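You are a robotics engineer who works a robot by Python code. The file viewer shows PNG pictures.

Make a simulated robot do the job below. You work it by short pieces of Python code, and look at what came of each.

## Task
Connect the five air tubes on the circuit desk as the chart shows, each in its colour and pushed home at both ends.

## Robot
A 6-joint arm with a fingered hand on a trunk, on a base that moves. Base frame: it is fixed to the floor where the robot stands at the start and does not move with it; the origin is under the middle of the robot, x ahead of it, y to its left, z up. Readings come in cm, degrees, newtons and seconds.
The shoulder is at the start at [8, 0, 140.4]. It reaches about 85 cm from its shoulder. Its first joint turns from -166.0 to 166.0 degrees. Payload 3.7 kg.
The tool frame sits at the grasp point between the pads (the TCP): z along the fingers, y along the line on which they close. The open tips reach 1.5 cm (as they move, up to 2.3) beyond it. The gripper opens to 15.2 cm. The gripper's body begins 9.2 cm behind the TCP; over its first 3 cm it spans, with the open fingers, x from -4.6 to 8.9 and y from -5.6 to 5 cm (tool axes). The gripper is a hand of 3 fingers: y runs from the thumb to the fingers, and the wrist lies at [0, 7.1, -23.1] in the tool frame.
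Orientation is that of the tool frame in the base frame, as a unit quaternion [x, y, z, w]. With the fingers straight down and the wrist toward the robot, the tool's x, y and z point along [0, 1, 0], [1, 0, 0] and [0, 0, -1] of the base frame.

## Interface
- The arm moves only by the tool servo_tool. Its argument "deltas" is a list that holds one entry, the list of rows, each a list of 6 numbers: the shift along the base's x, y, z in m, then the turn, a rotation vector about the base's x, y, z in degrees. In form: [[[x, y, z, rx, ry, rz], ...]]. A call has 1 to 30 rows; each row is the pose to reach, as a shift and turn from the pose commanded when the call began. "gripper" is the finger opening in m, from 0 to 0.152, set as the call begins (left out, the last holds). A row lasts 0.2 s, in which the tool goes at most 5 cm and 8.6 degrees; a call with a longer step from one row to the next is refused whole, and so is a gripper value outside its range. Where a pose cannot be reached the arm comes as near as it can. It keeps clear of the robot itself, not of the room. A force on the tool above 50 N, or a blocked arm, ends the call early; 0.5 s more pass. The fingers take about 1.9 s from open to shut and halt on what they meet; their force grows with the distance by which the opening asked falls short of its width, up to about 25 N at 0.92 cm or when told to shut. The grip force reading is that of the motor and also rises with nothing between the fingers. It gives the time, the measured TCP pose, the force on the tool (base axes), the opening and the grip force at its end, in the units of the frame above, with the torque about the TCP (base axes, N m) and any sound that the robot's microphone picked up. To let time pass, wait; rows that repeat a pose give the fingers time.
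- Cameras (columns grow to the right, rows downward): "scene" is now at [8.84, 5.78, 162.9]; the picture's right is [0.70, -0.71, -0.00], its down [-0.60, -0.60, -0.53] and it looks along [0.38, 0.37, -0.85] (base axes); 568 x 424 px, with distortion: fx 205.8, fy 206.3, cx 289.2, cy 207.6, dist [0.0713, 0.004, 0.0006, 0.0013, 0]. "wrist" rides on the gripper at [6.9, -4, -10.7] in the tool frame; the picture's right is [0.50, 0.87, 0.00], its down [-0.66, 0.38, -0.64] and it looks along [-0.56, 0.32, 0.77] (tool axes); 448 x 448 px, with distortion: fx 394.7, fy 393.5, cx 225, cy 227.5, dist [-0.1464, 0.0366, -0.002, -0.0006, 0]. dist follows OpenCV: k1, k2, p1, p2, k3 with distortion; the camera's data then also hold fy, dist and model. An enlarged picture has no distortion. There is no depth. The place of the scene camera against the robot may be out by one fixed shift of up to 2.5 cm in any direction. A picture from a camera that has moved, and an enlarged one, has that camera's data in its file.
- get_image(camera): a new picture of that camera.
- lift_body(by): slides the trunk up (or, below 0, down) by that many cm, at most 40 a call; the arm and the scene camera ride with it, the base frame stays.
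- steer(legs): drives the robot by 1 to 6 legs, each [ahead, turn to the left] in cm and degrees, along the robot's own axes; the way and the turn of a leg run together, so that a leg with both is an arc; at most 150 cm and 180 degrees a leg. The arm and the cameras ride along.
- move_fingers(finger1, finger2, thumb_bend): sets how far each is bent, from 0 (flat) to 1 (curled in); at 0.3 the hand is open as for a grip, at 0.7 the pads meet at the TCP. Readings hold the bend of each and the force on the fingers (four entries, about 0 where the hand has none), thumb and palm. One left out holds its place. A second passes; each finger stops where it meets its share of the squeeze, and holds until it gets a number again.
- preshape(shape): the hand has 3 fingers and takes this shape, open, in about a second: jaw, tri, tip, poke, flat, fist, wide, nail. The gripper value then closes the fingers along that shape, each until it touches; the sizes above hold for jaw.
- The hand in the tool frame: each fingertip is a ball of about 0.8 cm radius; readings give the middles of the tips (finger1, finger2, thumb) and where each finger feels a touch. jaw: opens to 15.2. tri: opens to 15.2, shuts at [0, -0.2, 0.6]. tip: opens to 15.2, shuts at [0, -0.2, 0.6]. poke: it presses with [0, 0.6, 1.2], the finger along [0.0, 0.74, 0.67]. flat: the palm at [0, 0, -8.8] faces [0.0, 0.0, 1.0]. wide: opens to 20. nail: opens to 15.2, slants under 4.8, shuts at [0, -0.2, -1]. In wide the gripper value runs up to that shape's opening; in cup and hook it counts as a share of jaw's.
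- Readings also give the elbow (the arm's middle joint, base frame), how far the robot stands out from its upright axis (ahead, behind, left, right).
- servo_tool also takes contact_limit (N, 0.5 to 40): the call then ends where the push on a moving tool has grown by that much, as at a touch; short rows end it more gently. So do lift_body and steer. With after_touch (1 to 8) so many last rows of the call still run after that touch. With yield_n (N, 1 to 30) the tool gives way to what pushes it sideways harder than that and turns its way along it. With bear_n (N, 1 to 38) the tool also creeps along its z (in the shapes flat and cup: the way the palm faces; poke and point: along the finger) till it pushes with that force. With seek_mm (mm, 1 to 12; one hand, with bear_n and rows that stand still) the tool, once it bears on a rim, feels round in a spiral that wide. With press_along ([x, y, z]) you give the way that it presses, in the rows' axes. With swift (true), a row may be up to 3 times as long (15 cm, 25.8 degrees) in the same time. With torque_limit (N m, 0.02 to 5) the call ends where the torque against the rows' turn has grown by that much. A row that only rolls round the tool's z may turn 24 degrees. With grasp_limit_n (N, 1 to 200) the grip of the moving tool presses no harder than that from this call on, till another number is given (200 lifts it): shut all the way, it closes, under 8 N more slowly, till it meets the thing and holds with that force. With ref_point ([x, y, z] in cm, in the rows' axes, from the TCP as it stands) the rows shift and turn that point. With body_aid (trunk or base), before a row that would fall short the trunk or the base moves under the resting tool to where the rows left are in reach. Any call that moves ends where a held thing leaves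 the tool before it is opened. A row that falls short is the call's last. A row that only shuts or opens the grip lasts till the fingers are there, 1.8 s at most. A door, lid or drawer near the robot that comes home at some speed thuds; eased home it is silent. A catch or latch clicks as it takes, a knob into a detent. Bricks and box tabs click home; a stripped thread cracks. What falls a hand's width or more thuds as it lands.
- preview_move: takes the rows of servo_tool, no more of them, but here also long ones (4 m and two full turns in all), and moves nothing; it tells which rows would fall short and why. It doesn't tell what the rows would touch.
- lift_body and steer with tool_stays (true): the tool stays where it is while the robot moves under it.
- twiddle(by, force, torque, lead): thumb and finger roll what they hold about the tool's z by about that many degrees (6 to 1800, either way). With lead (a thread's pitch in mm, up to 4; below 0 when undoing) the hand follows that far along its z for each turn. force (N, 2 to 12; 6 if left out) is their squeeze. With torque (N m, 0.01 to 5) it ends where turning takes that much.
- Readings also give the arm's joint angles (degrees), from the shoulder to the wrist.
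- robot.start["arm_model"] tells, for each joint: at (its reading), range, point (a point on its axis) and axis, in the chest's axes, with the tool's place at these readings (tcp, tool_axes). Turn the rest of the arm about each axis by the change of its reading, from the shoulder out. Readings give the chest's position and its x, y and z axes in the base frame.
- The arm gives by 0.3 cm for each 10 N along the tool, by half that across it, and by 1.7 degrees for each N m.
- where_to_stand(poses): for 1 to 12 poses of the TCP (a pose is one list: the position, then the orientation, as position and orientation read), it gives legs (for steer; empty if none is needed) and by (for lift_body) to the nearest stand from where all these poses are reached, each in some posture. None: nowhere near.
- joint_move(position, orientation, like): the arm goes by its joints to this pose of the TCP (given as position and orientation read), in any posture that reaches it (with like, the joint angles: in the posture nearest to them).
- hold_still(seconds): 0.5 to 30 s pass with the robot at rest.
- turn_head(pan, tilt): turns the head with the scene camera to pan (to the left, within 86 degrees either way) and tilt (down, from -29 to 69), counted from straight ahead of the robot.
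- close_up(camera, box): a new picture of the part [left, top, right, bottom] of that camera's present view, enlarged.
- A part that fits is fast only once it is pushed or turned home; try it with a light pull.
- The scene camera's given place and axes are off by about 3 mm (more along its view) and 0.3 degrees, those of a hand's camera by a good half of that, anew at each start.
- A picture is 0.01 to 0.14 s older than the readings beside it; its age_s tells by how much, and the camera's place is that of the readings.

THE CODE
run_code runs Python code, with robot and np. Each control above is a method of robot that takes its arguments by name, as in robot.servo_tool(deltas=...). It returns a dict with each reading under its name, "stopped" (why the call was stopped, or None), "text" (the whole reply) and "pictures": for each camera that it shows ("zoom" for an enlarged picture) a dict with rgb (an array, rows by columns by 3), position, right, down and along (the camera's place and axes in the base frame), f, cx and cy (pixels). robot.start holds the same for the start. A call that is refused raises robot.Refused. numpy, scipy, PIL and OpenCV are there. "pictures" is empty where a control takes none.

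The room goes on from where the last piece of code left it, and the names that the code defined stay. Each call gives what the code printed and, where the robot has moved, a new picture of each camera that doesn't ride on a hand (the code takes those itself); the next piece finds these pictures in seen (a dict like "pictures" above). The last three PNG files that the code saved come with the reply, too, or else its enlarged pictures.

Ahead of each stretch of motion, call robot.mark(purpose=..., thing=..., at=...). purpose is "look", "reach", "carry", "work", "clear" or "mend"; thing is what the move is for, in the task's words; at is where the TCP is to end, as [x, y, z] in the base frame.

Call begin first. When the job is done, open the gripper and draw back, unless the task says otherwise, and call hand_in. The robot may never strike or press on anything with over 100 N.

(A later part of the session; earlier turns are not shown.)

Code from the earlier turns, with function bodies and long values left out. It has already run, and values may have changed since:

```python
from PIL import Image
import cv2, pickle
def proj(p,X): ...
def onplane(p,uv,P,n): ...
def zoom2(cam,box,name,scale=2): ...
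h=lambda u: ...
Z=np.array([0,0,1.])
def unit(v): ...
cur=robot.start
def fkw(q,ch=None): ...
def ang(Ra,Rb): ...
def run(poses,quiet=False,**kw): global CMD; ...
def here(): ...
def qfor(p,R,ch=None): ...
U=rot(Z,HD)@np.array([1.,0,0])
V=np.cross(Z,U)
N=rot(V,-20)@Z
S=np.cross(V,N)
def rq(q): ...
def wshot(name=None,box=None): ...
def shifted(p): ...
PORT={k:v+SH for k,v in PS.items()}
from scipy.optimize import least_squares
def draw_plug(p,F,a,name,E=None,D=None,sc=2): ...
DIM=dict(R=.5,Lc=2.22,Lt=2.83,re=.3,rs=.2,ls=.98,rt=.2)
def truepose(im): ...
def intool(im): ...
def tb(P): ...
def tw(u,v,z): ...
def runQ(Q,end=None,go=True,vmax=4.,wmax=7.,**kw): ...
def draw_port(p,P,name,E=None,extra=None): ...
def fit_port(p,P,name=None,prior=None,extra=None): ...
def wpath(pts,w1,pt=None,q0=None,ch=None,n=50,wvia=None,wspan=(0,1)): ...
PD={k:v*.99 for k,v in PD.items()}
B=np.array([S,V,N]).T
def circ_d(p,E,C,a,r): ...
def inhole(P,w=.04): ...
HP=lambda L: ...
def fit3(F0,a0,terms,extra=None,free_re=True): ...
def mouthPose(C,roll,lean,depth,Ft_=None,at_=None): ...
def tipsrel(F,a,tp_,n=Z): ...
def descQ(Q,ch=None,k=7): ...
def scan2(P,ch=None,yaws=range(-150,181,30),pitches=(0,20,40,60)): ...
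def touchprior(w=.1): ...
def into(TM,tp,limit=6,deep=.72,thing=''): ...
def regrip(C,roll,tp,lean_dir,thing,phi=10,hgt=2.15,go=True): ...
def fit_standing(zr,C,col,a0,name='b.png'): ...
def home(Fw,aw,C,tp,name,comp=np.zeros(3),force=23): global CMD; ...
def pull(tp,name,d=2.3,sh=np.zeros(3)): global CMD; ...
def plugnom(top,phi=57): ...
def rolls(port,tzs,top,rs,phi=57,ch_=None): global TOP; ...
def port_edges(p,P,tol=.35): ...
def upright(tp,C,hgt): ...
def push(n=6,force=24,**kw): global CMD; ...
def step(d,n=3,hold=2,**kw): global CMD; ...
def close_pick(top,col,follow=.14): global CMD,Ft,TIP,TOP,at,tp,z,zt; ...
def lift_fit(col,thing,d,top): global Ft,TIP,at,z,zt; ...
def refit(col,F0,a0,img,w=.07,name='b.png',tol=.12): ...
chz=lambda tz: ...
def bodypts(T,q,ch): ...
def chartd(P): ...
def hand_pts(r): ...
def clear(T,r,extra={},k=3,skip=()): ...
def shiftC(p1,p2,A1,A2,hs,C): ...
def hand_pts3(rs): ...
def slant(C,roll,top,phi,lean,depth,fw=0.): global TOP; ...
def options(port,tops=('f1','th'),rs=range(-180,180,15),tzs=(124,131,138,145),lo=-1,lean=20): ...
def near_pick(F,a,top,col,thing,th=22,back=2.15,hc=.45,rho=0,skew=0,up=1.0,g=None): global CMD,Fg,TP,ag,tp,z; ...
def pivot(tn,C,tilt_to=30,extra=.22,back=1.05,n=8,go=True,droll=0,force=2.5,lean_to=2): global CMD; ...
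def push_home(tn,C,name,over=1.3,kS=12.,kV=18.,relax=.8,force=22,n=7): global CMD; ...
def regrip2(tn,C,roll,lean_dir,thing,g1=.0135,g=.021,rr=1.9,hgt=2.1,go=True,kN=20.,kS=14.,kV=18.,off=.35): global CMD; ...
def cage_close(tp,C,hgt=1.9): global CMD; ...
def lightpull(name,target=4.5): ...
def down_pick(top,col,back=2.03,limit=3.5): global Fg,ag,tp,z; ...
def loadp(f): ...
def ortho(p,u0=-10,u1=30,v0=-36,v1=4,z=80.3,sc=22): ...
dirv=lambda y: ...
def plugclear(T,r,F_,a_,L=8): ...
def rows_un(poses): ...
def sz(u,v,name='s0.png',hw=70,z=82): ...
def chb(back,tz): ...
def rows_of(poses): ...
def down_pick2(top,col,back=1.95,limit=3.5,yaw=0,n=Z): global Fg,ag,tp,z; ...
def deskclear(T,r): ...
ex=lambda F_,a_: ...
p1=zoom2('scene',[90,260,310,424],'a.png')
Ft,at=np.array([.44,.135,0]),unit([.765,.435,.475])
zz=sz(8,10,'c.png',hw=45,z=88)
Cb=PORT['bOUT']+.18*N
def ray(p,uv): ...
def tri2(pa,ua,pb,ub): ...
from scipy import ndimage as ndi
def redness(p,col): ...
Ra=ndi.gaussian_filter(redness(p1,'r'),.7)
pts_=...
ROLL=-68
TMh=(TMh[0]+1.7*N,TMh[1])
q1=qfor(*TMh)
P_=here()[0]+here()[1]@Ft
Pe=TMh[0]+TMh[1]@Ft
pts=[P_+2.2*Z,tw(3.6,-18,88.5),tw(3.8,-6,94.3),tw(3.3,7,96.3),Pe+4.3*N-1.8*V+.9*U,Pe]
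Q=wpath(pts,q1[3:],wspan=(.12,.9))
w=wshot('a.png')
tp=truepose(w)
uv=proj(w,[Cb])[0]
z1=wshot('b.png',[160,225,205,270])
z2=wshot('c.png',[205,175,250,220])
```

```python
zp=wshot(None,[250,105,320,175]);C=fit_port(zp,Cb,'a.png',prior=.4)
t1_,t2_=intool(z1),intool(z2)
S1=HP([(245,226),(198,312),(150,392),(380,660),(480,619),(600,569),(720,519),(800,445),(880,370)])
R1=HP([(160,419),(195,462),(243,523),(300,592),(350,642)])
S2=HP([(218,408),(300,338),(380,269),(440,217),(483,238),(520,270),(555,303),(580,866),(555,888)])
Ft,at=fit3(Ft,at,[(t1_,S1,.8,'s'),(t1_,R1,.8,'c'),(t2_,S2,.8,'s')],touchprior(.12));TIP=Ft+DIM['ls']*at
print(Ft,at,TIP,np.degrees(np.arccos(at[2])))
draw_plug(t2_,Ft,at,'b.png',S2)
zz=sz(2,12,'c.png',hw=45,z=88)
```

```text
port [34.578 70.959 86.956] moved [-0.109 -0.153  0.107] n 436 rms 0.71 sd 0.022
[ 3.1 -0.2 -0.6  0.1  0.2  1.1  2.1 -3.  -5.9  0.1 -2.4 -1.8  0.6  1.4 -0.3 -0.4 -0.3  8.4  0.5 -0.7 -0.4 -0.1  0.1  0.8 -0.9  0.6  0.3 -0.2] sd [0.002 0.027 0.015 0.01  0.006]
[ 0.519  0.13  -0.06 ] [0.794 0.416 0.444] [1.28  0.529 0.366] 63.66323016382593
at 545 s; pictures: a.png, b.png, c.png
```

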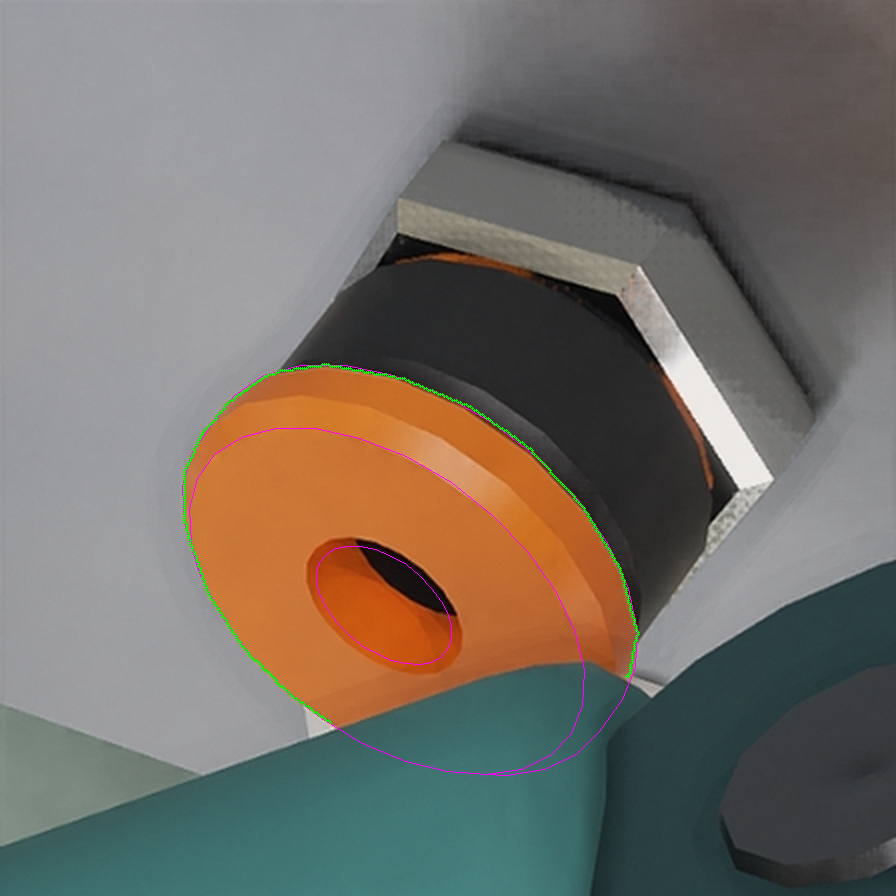

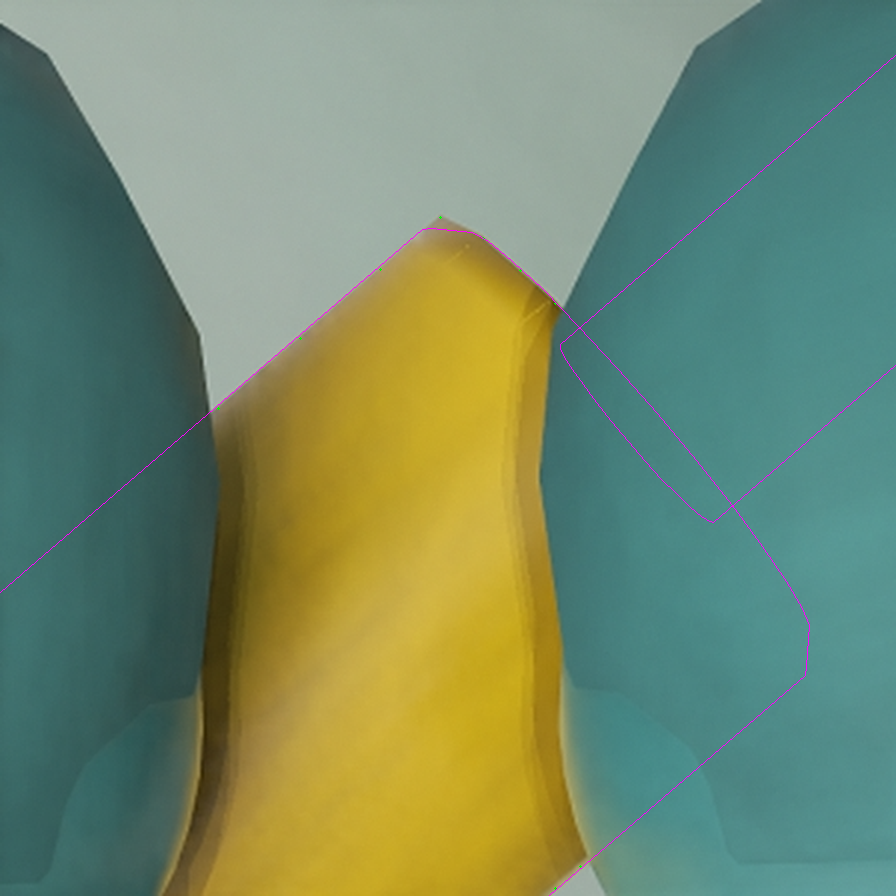

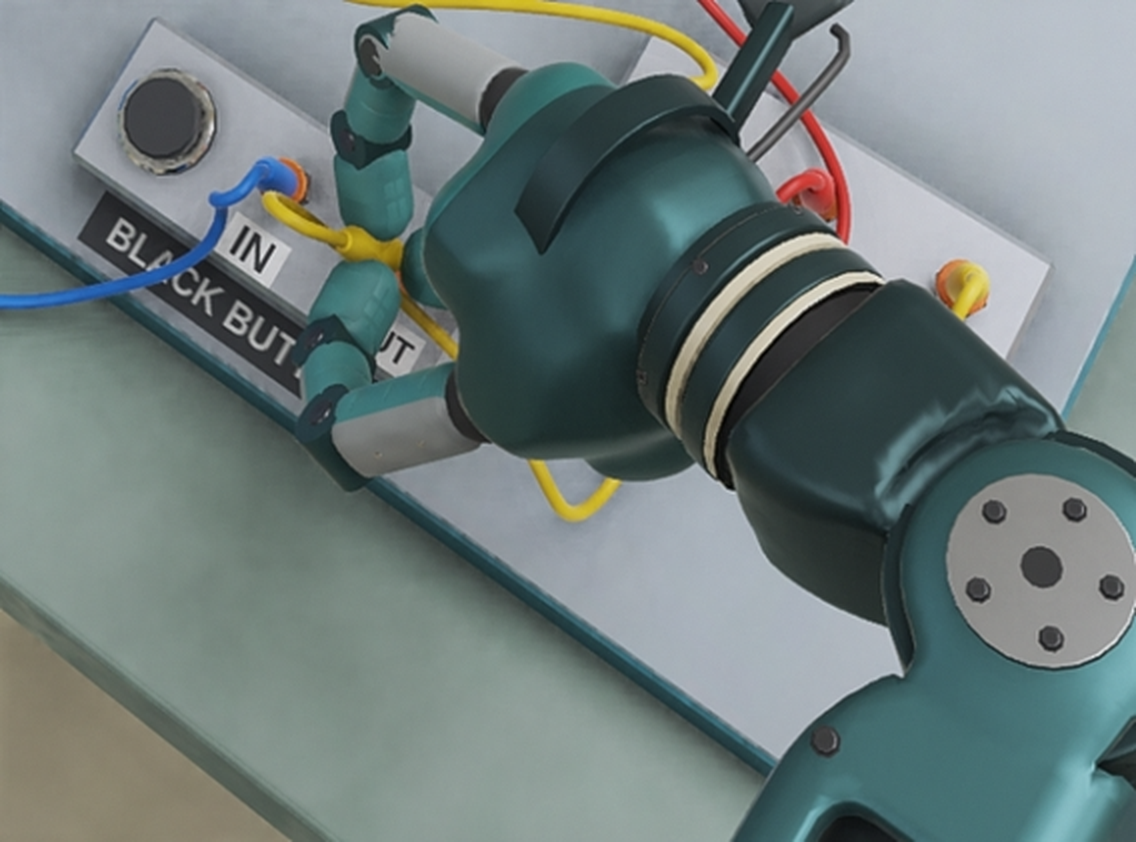

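```python
Ry=ndi.gaussian_filter(redness(w,'y'),.5)
for u_ in [(335,238),(300,222),(272,203),(408,305),(430,327),(455,352),(540,470),(570,515),(612,488)]:
    zs_=np.arange(82,96,.05);X=np.array([onplane(shifted(zz),h(u_),np.array([0,0,z_]),Z) for z_ in zs_]);uv=proj(w,X)
    val=ndi.map_coordinates(Ry,[uv[:,1],uv[:,0]],order=1,cval=0)>.25
    lab,n=ndi.label(val)
    print(u_,[(np.round((X[lab==k].mean(0)-C)@B,1).tolist(),np.round(uv[lab==k].mean(0)*2).tolist(),int((lab==k).sum())) for k in range(1,n+1)])
print('port in scene zoom',proj(shifted(zz),[C])*2, 'tip',proj(shifted(zz),[tp[0]+tp[1]@TIP,tp[0]+tp[1]@(Ft-DIM['Lt']*at)])*2)
z6=sz(3,17,'c.png',hw=16,z=88)
```

```text
(335, 238) [([-0.4, 1.3, 5.4], [326.0, 519.0], 35)]
(300, 222) [([-0.6, 2.4, 5.2], [291.0, 488.0], 7), ([-0.6, 2.1, 6.5], [250.0, 558.0], 7)]
(272, 203) [([-0.6, 3.2, 5.7], [239.0, 493.0], 33)]
(408, 305) [([-0.8, -1.8, 8.6], [353.0, 807.0], 4)]
(430, 327) []
(455, 352) [([-1.1, -2.5, 1.7], [645.0, 461.0], 6)]
(540, 470) []
(570, 515) []
(612, 488) []
port in scene zoom [[408.844 269.892]] tip [[408.255 259.408]
 [339.762 242.222]]
at 545 s; pictures: c.png
```

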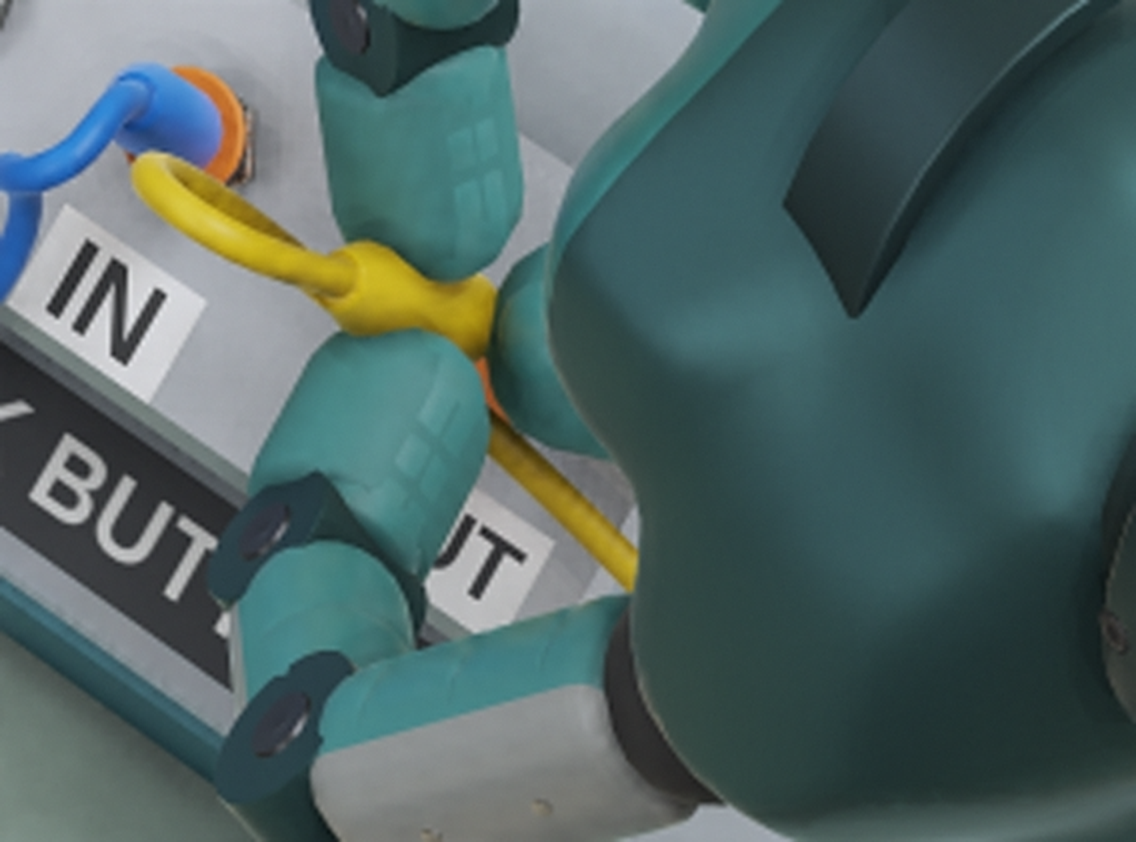

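```python
for ln in (20,21,22,23):
    TM=mouthPose(C,ROLL,ln,0);Tz=(TM[0]-.2*N,TM[1]);print(ln,np.degrees(np.arccos(-TM[1][:,2]@N)),clear(Tz,1.2,k=3,skip=('bOUT',)),(TM[0]-tp[0])@B,ang(TM[1],tp[1]))
print((C-PORT['bOUT'])@B)
```

```text
20 43.76876700785158 [(0.49, 'f1k', 'blk'), (1.45, 'thk', 'bIN'), (1.67, 'f1m', 'shu')] [-0.172  0.031 -1.464] 4.849886276914558
21 42.77587727684718 [(0.54, 'f1k', 'blk'), (1.38, 'thk', 'bIN'), (1.73, 'f1m', 'shu')] [-0.18   0.05  -1.477] 4.346380614368211
22 41.783259974017135 [(0.6, 'f1k', 'blk'), (1.3, 'thk', 'bIN'), (1.8, 'f1m', 'shu')] [-0.188  0.07  -1.49 ] 4.032351688401064
23 40.79093571299638 [(0.65, 'f1k', 'blk'), (1.23, 'thk', 'bIN'), (1.87, 'f1m', 'shu')] [-0.196  0.089 -1.504] 3.9532143939408515
[-0.092 -0.128  0.328]
at 545 s; pictures: none, as the robot has not moved
```

```python
TM=mouthPose(C,ROLL,21.3,0);CMD=tp
r=into(TM,tp,limit=3.5,deep=.5,thing='yellow plug into black button OUT')
zn=wshot('a.png',[205,140,295,230]);tn=truepose(zn);z1=wshot('b.png',[155,228,200,273]);z6=sz(3,17,'c.png',hw=16,z=88)
print((tn[0]+tn[1]@TIP-C)@B)
```

```text
t 547.0 stop None p [33.76, 71.66, 87.55] F [-1.5, -0.9, 2.6] M [0.01, -0.04, 0.0] gap 0.95 grip 12.9 q [33.7, -1.8, 0.0, 93.3, 71.6, -77.7, 116.3]
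   tips [[1.08, 0.54, -1.12], [-1.11, 0.61, -0.99], [0.03, -1.13, -1.12]] ff [11.1, 9.1, 0.0, 0.0, 10.4, 0.0] bend [0.74, 0.73, 0.6] chest [0.71, 43.62, 139.67]
   >> touch: [[0.61, 0.38, -0.55], [-0.86, -0.18, -0.47], [-0.4, -0.8, -0.56]]
   >> joints allow a turn about the tool's z of: [40.0, -60.0]
F [-0.662 -0.579  3.008]
[ 0.013  0.091 -0.401]
at 547 s; pictures: scene, a.png, b.png, c.png
```

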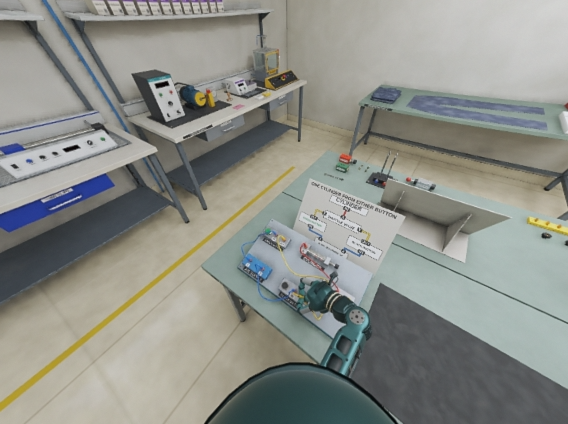

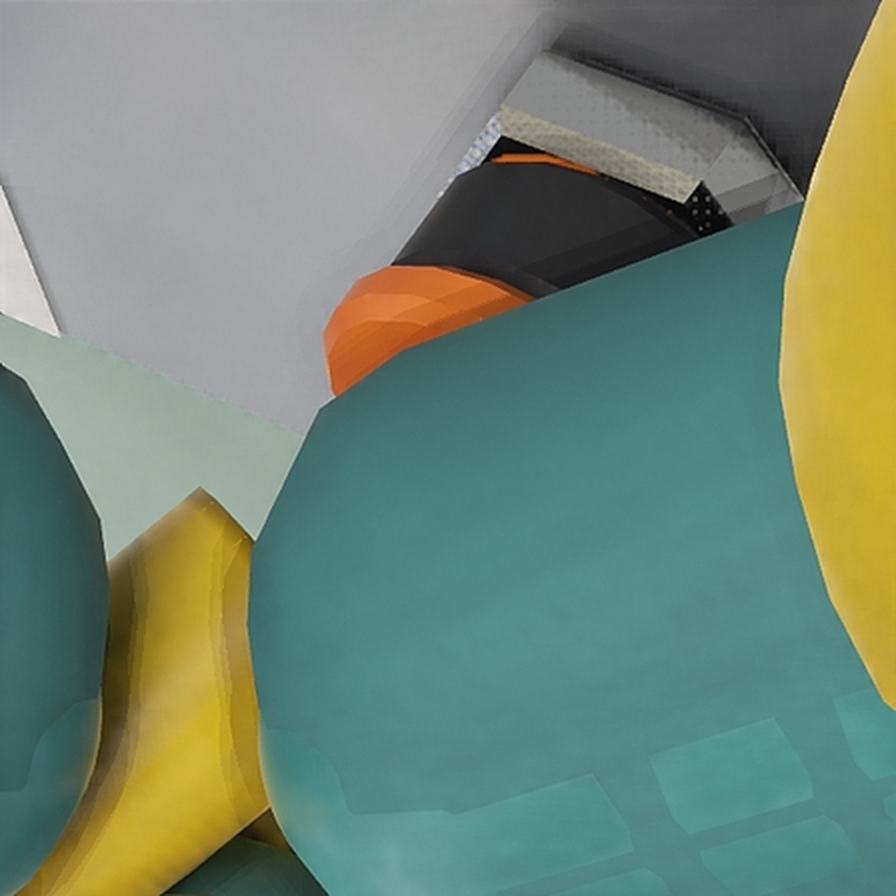

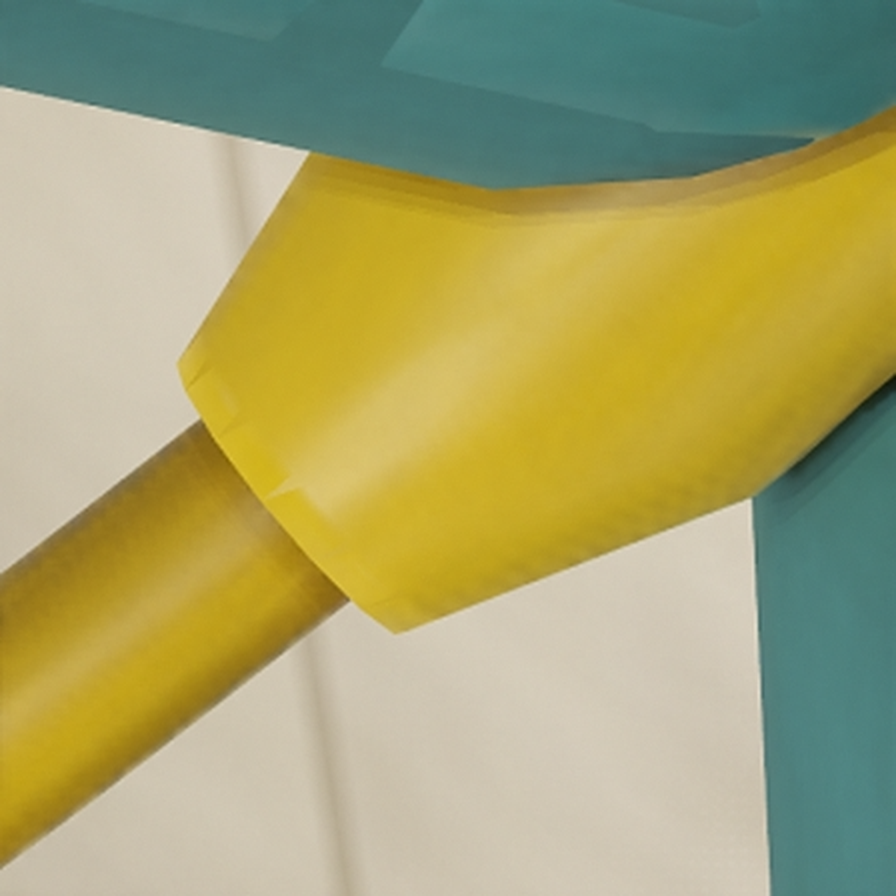

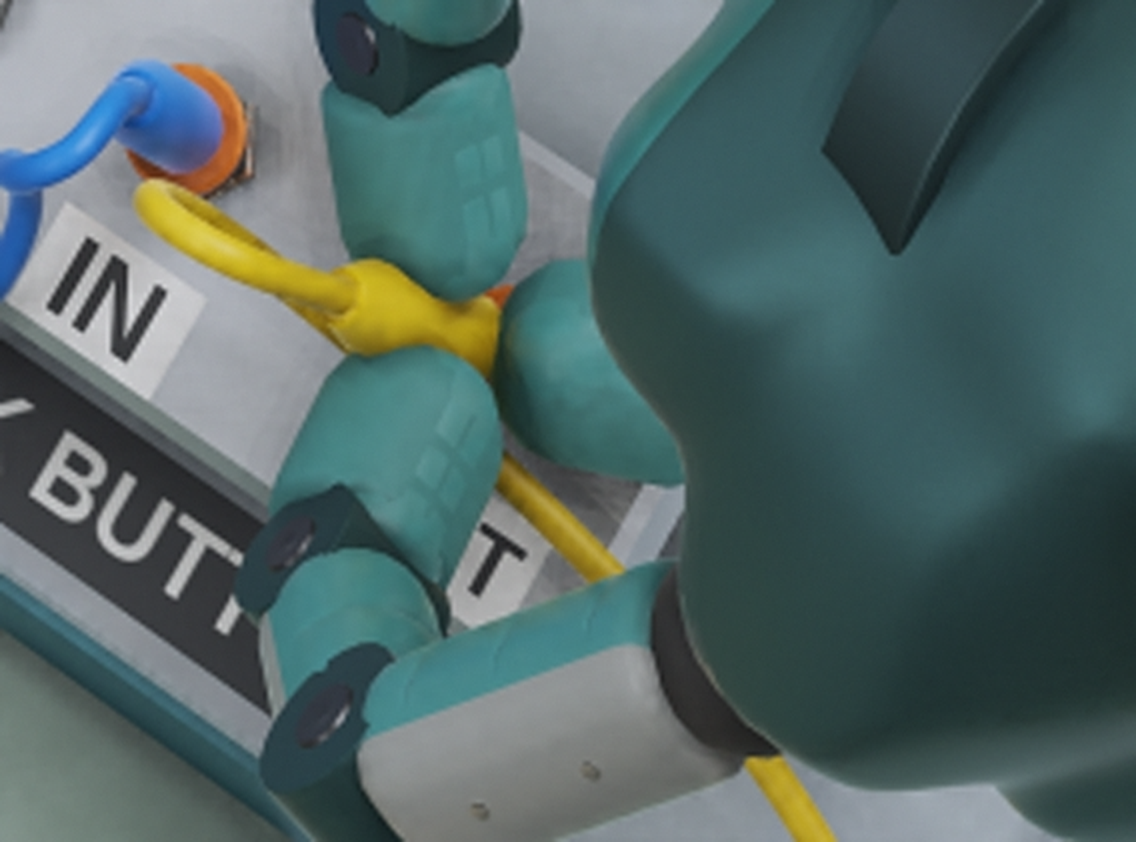

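```python
HX3=[(445,140),(398,198),(398,233),(690,205),(638,265),(619,295)];HH3=[-1.3,-.98,-.88,-1.3,-.98,-.88]
C1=C+shiftC(zp,zn,HX3,[(547,50),(500,103),(500,136),(748,118),(701,180),(685,204)],HH3,C)
t1_,t2_=intool(z1),intool(zn)
S1=HP([(306,158),(245,255),(181,358),(400,633),(500,596),(620,549),(750,497),(820,440),(890,380)])
R1=HP([(188,392),(222,434),(270,498),(325,568),(370,617)])
S2=HP([(112,563),(160,521),(222,506),(250,539),(266,811),(215,852),(165,892)])
Ft,at=fit3(Ft,at,[(t1_,S1,.8,'s'),(t1_,R1,.8,'c'),(t2_,S2,.8,'s')],touchprior(.12));TIP=Ft+DIM['ls']*at
print(Ft,at,'tip',(tn[0]+tn[1]@TIP-C1)@B,'lean',np.degrees(np.arccos(-(tn[1]@at)@N)),(tn[1]@at)@B)
Ts=pivot(tn,C1,25,extra=.2,back=1.15,go=False,lean_to=3)
```

```text
[-3.  -0.5  0.9  0.3  0.3  0.1  0.4  0.1 -0.3 -0.1 -0.1  0.  -0.5  0.2  0.1  0.1 -0.1  0.3  0.4  0.4 -0.1] shift [ 0.046  0.036 -0.024]
[ 0.8  0.1 -1.1 -0.4  0.8  0.7 -0.1 -0.4 -1.7  0.1 -2.4 -1.5  0.8  1.8 -0.8  0.7  1.6 -1.7  0.7  0.3 -0.2 -0.2 -0.1  1.6 -0.5  0.1] sd [0.006 0.05  0.02  0.02  0.008]
[ 0.332  0.129 -0.046] [0.771 0.447 0.454] tip [-0.205  0.129 -0.276] lean 20.99437373495342 [ 0.1   -0.344 -0.934]
pivot point from [-0.416  0.854  1.694] to [ 0.043 -0.078  1.809] tilt 42.362594247531135
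[(33, -2, 95, 70, -77, 117), (26, -8, 108, 54, -68, 122)] [[(0.38, 'f1t', 'bOUT'), (0.81, 'f1k', 'blk'), (1.43, 'thk', 'bIN')], [(0.86, 'f1t', 'bOUT'), (1.57, 'f1k', 'blk'), (1.7, 'thk', 'bIN')], [(1.12, 'f1t', 'bOUT'), (1.69, 'thk', 'bIN'), (1.94, 'f1d', 'blk')]]
at 547 s; pictures: none, as the robot has not moved
```

```python
print((PORT['bIN']-PORT['bOUT'])@B,(PORT['X']-PORT['A'])@B,(PORT['A']-PORT['Y'])@B,PD)
q6=shifted(z6);Cin=C1+4.5*V
def circ(Cc,r,a=N,n=60):
    e1=unit(np.cross(a,[.3,.5,.8]));e2=np.cross(a,e1);t=np.linspace(0,2*np.pi,n);return Cc+r*(np.outer(np.cos(t),e1)+np.outer(np.sin(t),e2))
Ein=HP([(180,64),(215,72),(238,98),(247,132),(238,165),(213,190),(128,158)])
o=least_squares(lambda x:circ_d(q6,Ein+x,Cin-.12*N,N,.72),np.zeros(2));print(o.x,o.fun)
q6=dict(q6);q6['cx']-=o.x[0];q6['cy']-=o.x[1]
Fw,aw=tn[0]+tn[1]@Ft,tn[1]@at
draw_plug(q6,Fw,aw,'c.png');im=np.array(Image.open('c.png'))
for Cc in (C1,Cin):
    for r_ in (.72,.22): cv2.polylines(im,[np.round((proj(q6,circ(Cc-.12*N*(r_>.5),r_))+.5)*2-.5).astype(np.int32)],True,(0,255,0),1)
Image.fromarray(im).save('c.png')
```

```text
[-0.007  4.484  0.021] [0.003 4.494 0.012] [0.019 4.509 0.011] {'R': np.float64(0.7032940652919822), 'Rt': np.float64(0.6433150990074871), 'c': np.float64(0.05997896628449522), 'H': np.float64(0.19287694109825806)}
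[-1.109 -3.254] [ 0.371  0.216 -0.315  0.315  0.283  0.114  0.441]
at 547 s; pictures: c.png
```

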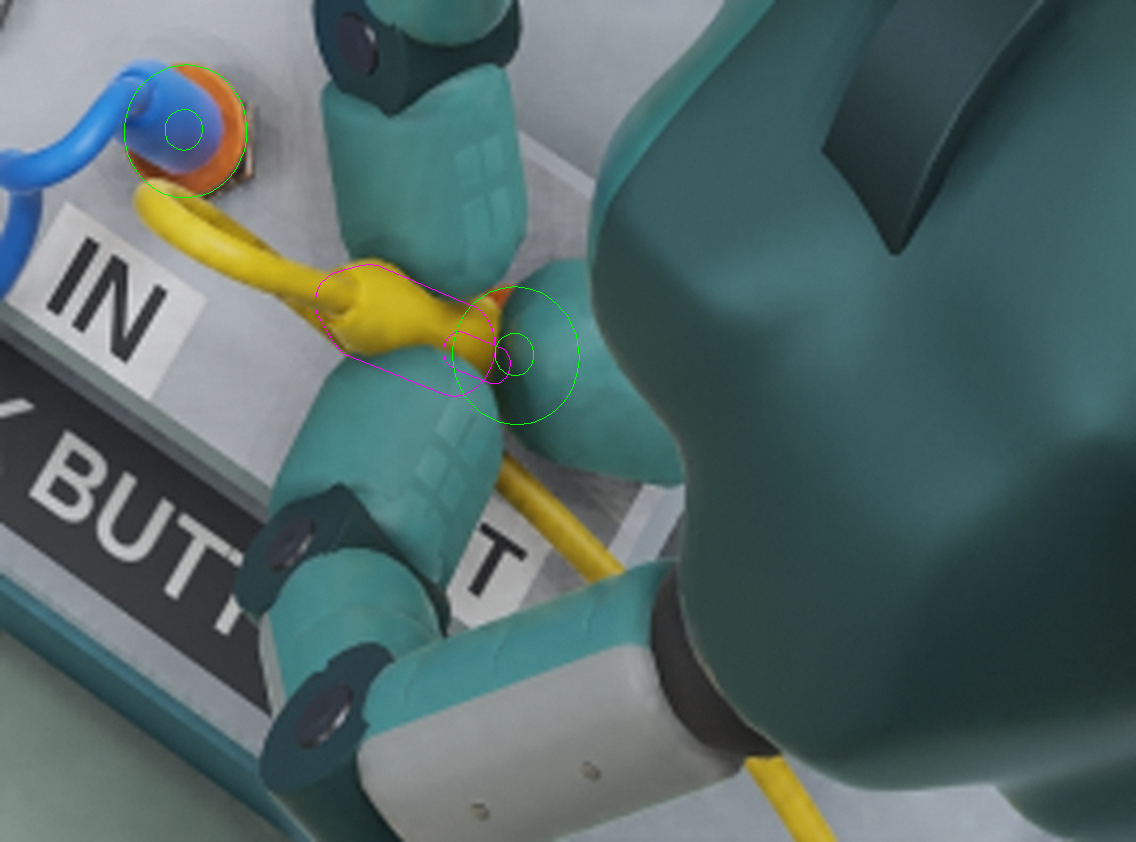

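```python
tpr=touchprior(.12)
ex=lambda F_,a_:np.r_[tpr(F_,a_),((tn[0]+tn[1]@(F_+DIM['ls']*a_)-C1)@B)[:2]/.025]
Ft,at=fit3(Ft,at,[(t1_,S1,1.2,'s'),(t1_,R1,1.2,'c'),(t2_,S2,1.2,'s')],ex);TIP=Ft+DIM['ls']*at
print(Ft,at,'tip',(tn[0]+tn[1]@TIP-C1)@B,'lean',np.degrees(np.arccos(-(tn[1]@at)@N)),(tn[1]@at)@B)
Ts=pivot(tn,C1,25,extra=.2,back=1.15,go=False,lean_to=3)
d=(tn[0]+tn[1]@TIP-C1)@B
if d[2]<-.08:
    CMD=tn;r=run(Ts+[Ts[-1]],bear_n=3,press_along=[float(x) for x in -N],grasp_limit_n=6,gripper=0.0);print(np.array(cur['wrist_force'])@B)
    zn=wshot('a.png',[160,130,300,270]);tn2=truepose(zn);zr=wshot('b.png',[165,218,225,278]);z6=sz(3,17,'c.png',hw=16,z=88)
```

```text
[ 1.2  0.4 -0.4  0.5  0.4  0.8  0.7 -0.4 -1.3  0.4 -2.7 -2.8 -0.8  1.3 -1.  -0.1 -0.3 -1.  -0.  -0.2 -0.5  1.4 -0.4  0.6 -0.  -0.1 -0.6  0.6] sd [0.004 0.023 0.013 0.01  0.005]
[ 0.431  0.089 -0.166] [0.811 0.427 0.4  ] tip [-0.015  0.016 -0.216] lean 24.178085128036752 [ 0.159 -0.377 -0.912]
pivot point from [-0.35   0.812  1.709] to [ 0.043 -0.078  1.809] tilt 42.362594247531135
[(33, -2, 95, 70, -77, 117), (26, -8, 108, 54, -68, 122)] [[(0.37, 'f1t', 'bOUT'), (0.8, 'f1k', 'blk'), (1.41, 'thk', 'bIN')], [(0.82, 'f1t', 'bOUT'), (1.53, 'f1k', 'blk'), (1.64, 'thk', 'bIN')], [(1.08, 'f1t', 'bOUT'), (1.62, 'thk', 'bIN'), (1.91, 'f1d', 'blk')]]
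t 548.9 stop None p [34.27, 70.48, 87.74] F [-1.8, 0.7, 2.6] M [0.02, 0.0, 0.02] gap 0.83 grip 5.9 q [26.5, -8.0, 0.0, 107.3, 55.2, -67.5, 120.8]
   tips [[0.67, 0.42, -1.29], [-1.11, 0.61, -0.99], [0.03, -1.25, -0.93]] ff [0.0, 7.6, 0.1, 0.0, 7.8, 0.1] bend [0.76, 0.73, 0.6] chest [0.56, 43.73, 139.72]
   >> touch: [-, [-0.83, 0.03, -0.43], [-0.38, -0.82, -0.55]]
   >> joints allow a turn about the tool's z of: [30.0, -70.0]
[-0.635  1.048  2.998]
at 549 s; pictures: scene, a.png, b.png, c.png
```

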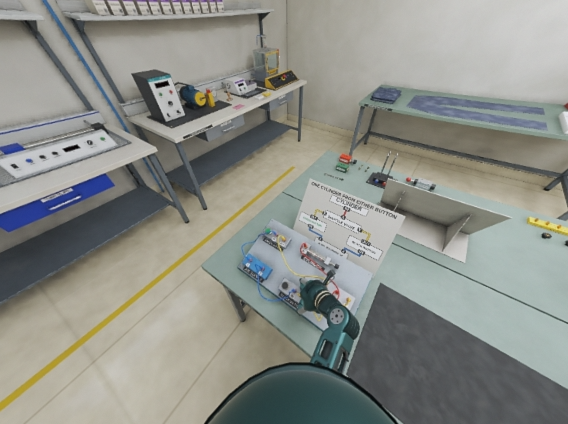

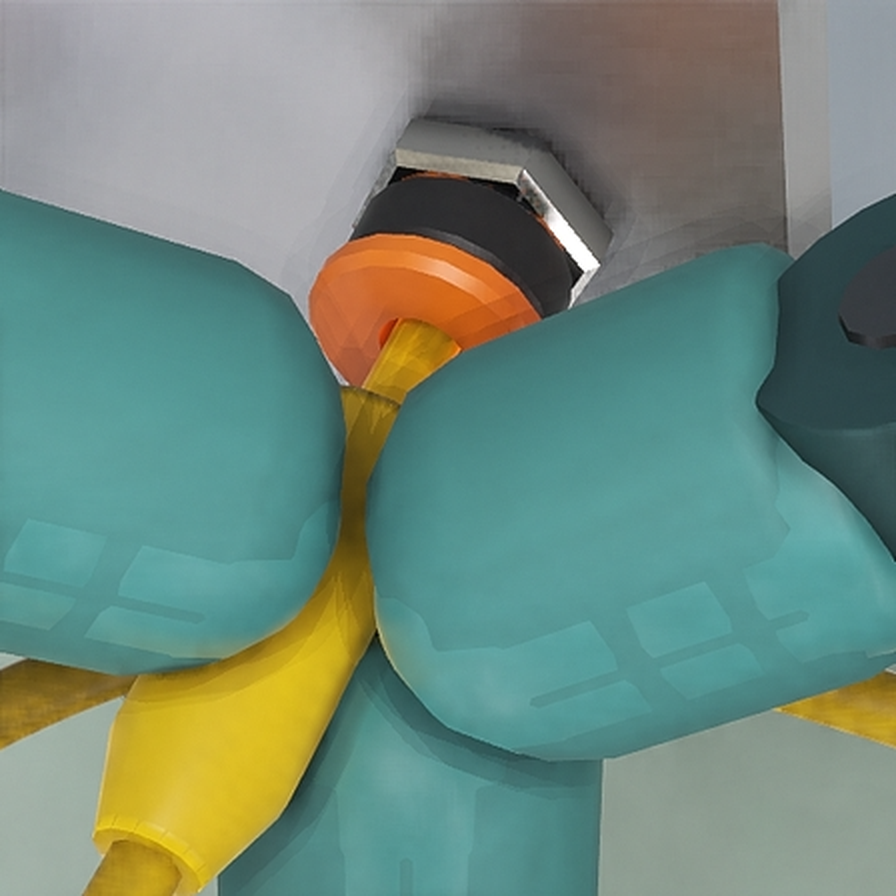

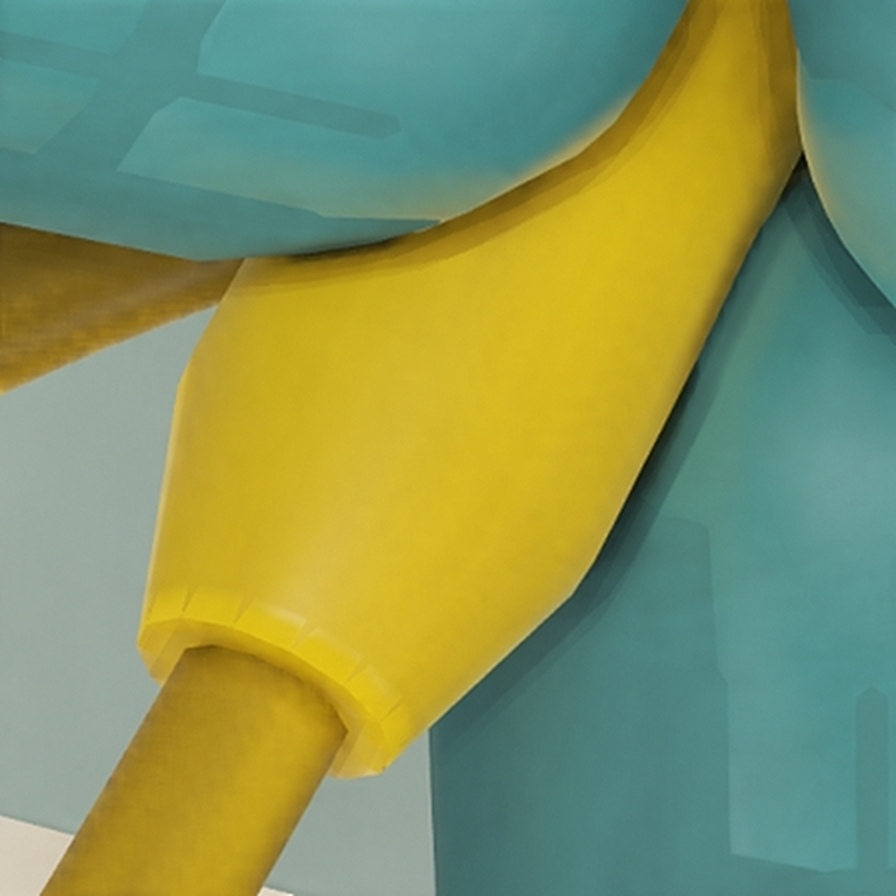

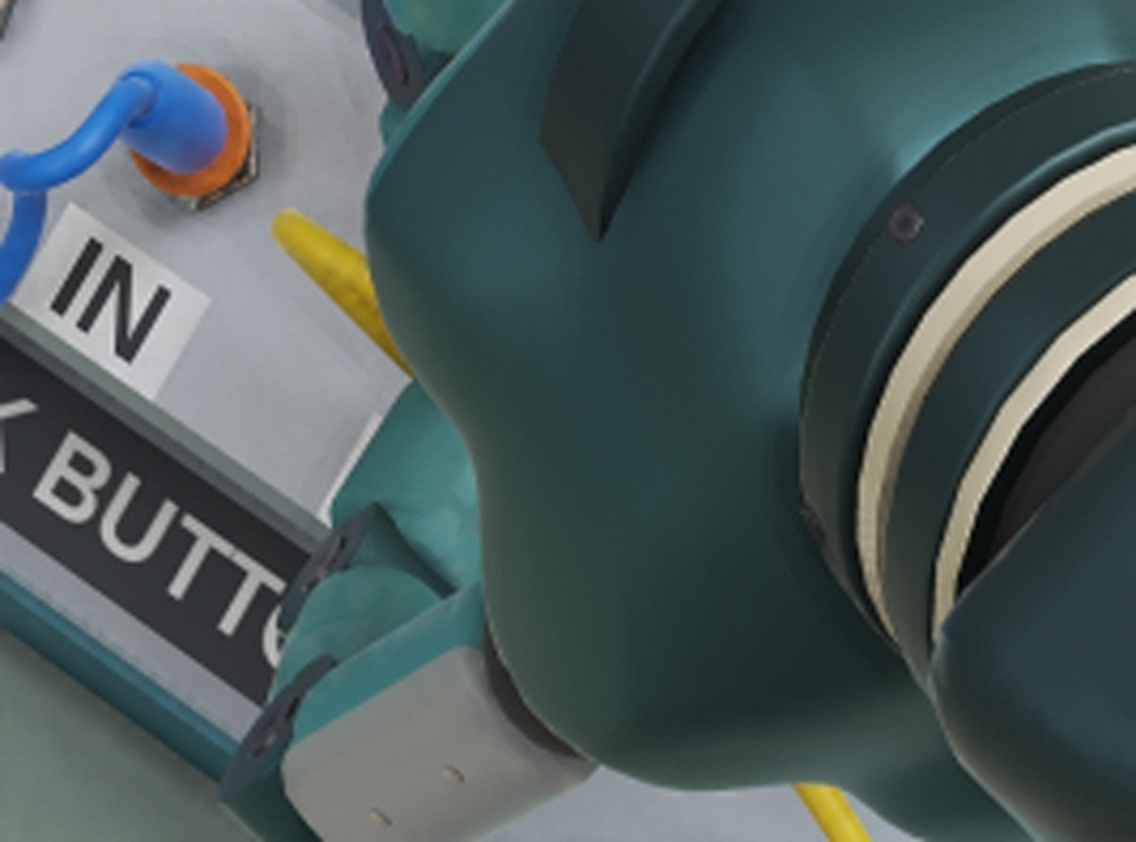

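```python
C2=C+shiftC(zp,zn,HX3[1:]+[(773,480),(738,488)],[(395,150),(396,166),(536,141),(524,167),(519,184),(601,264),(583,272)],HH3[1:]+[-.98,-.88],C)
S1=HP([(242,263),(182,378),(160,500),(142,630),(405,752),(490,672),(575,592),(650,445),(740,250)])
R1=HP([(146,622),(184,617),(236,622),(297,645),(345,683),(380,725),(386,768)])
S2=HP([(346,387),(370,391),(398,404)])
ih=inhole(C2)
ex=lambda F_,a_:np.r_[ih(F_,a_),circ_d(zn,S2,F_,a_,DIM['R'])/1.5]
Fw,aw=fit3(C2+.7*N,-N,[(zr,S1,.8,'s'),(zr,R1,.8,'c')],ex)
print('lean',np.degrees(np.arccos(-aw@N)),aw@B,'front',(Fw-C2)@B,'depth',-(Fw+DIM['ls']*aw-C2)@N)
draw_plug(zn,Fw,aw,'a.png',S2)
```

```text
[-0.1 -0.5  0.5  0.5  0.3 -2.2 -0.2  0.5 -0.7 -0.7 -0.1  1.5  0.3  0.2 -0.   0.7  1.5 -0.6 -0.9 -0.6  0.3 -0.1  1.3 -0.4] shift [-0.001  0.156 -0.055]
[-0.1 -0.5  0.1 -2.3  0.3  0.8  1.4 -0.4 -4.8  1.7 -1.   1.1  2.4 -0.8 -2.2 -0.6 -0.9 -2.8 -0.4  0.6 -0.3  0.3  0.3] sd [0.046 0.04  0.014 0.033 0.011]
lean 1.1491451937604191 [-0.008 -0.018 -1.   ] front [-0.009  0.043  0.761] depth 0.19789859738595802
at 549 s; pictures: a.png
```

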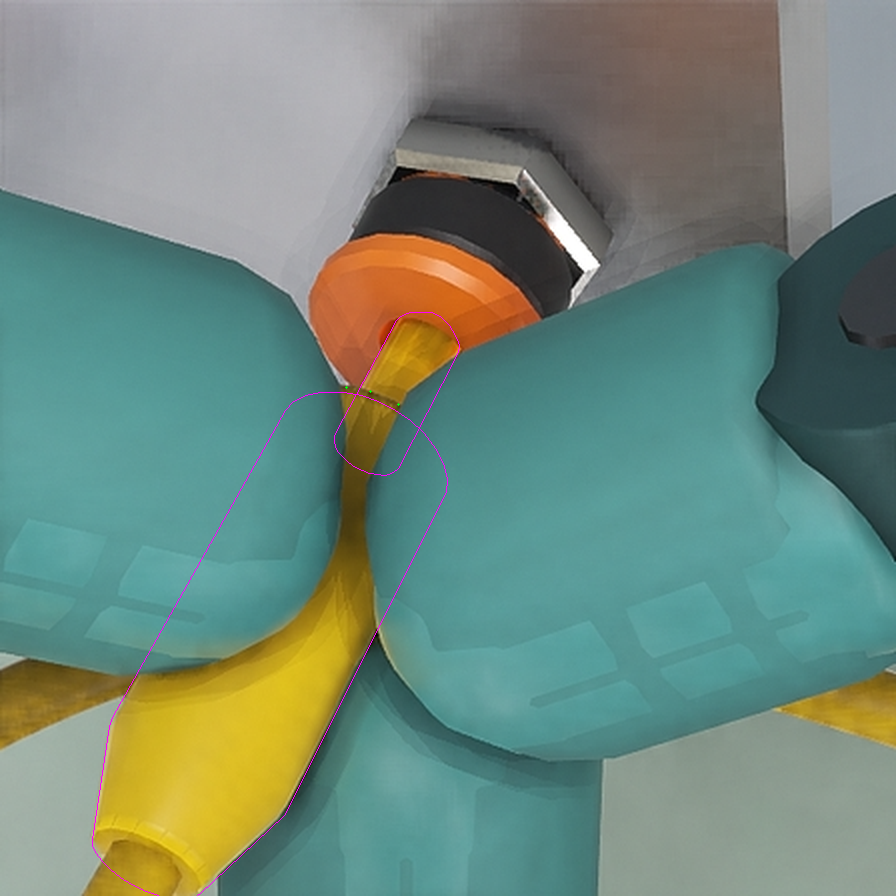

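```python
r=push(8,9.5,grasp_limit_n=10)
zn=wshot('a.png',[160,130,300,270]);tn2=truepose(zn);zr=wshot('b.png',[165,218,225,278])
```

```text
t 550.7 stop None p [34.39, 70.56, 87.45] F [-5.6, 1.3, 7.2] M [0.06, 0.03, 0.06] gap 0.74 grip 10.5 q [26.6, -7.7, 0.0, 106.5, 55.6, -67.3, 120.2]
   tips [[0.35, 0.21, -1.56], [-1.11, 0.61, -0.99], [0.03, -1.25, -0.93]] ff [0.1, 12.9, 0.0, 0.0, 12.3, 0.0] bend [0.78, 0.73, 0.6] chest [0.57, 43.68, 139.67]
   >> mean force: [-3.81, 1.99, 6.09]
   >> touch: [-, [-0.91, 0.04, -0.48], [-0.34, -0.84, -0.42]]
   >> joints allow a turn about the tool's z of: [30.0, -70.0]
F [-2.446  2.401  8.552] heard None
at 551 s; pictures: scene, a.png, b.png
```

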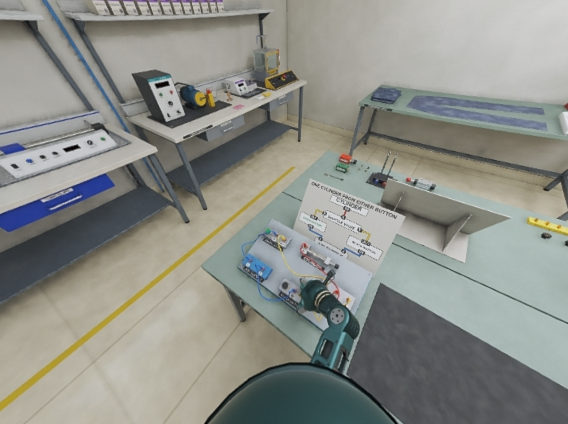

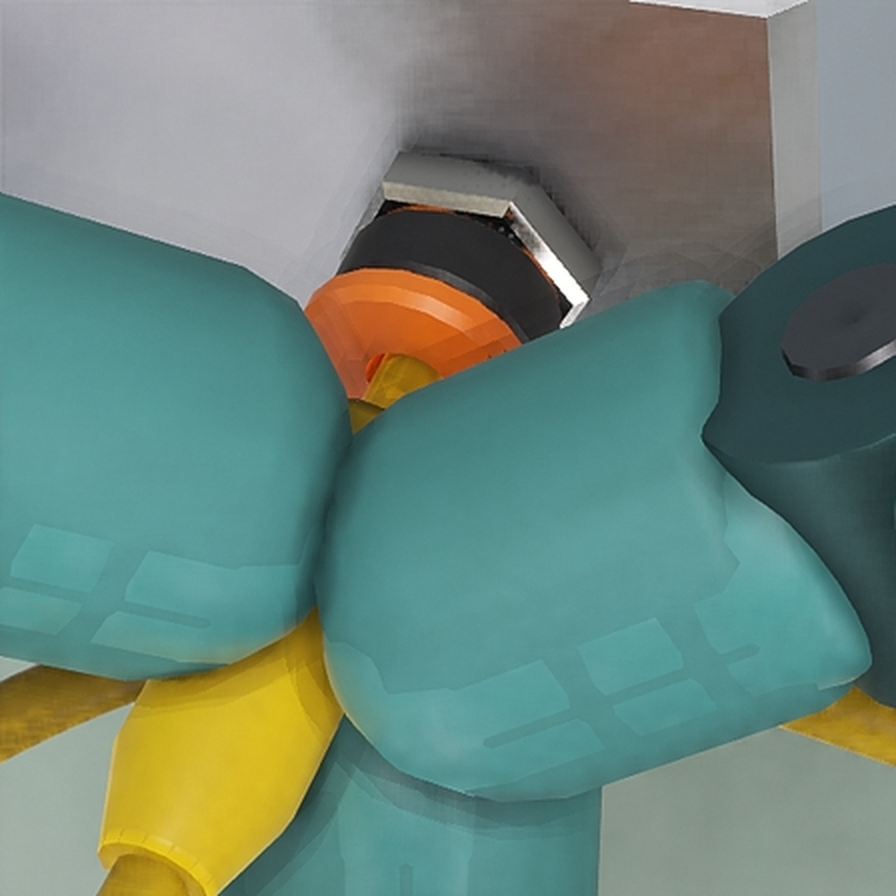

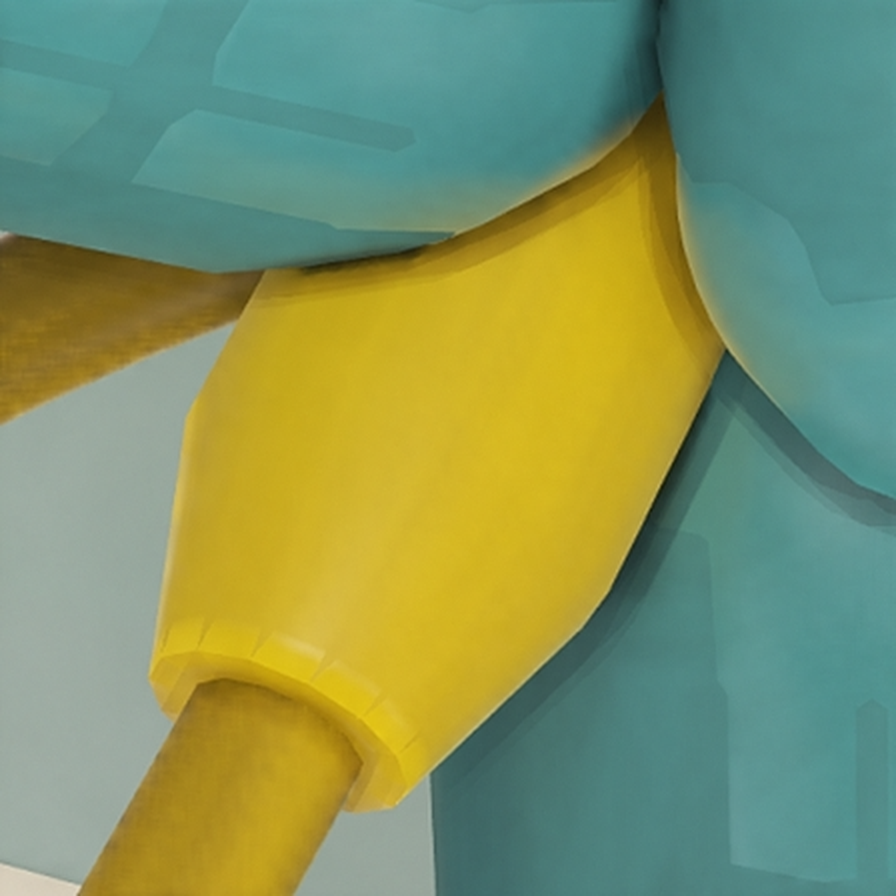

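```python
tn=tn2
C2=C+shiftC(zp,zn,HX3[1:]+[(773,480)],[(383,181),(384,198),(526,172),(512,201),(506,217),(589,299)],HH3[1:]+[-.98],C)
print(C2,(C2-C)@B)
ld=unit(V-.2*S)
regrip2(tn,C2,-75,ld,'yellow plug in black button OUT',off=.22,go=False)
draw_port(zn,C2,'b.png')
```

```text
[-0.   0.4  0.5  0.6  0.4 -1.7 -0.3  0.1 -0.4 -0.2 -0.1  0.1 -0.1  0.7  0.9 -0.4 -0.6 -0.2  0.   0.7  0.4] shift [0.035 0.086 0.035]
[34.581 71.047 87.001] [0.035 0.086 0.035]
9 rows; qmin [ -1. -13. 106.   3. -68. 120.] qmax [ 26.  -7. 116.  56. -47. 159.] end [ -1. -13. 116.   3. -47. 159.] maxstep 15.5
[[(1.01, 'f1t', 'bOUT'), (1.42, 'thk', 'bIN')], [(1.39, 'thk', 'bIN'), (1.42, 'f1t', 'bOUT')]] [[(1.11, 'thk', 'bIN'), (1.65, 'f1t', 'bOUT')], [(0.81, 'thk', 'bIN'), (1.67, 'f1t', 'bOUT')]]
at 551 s; pictures: b.png
```

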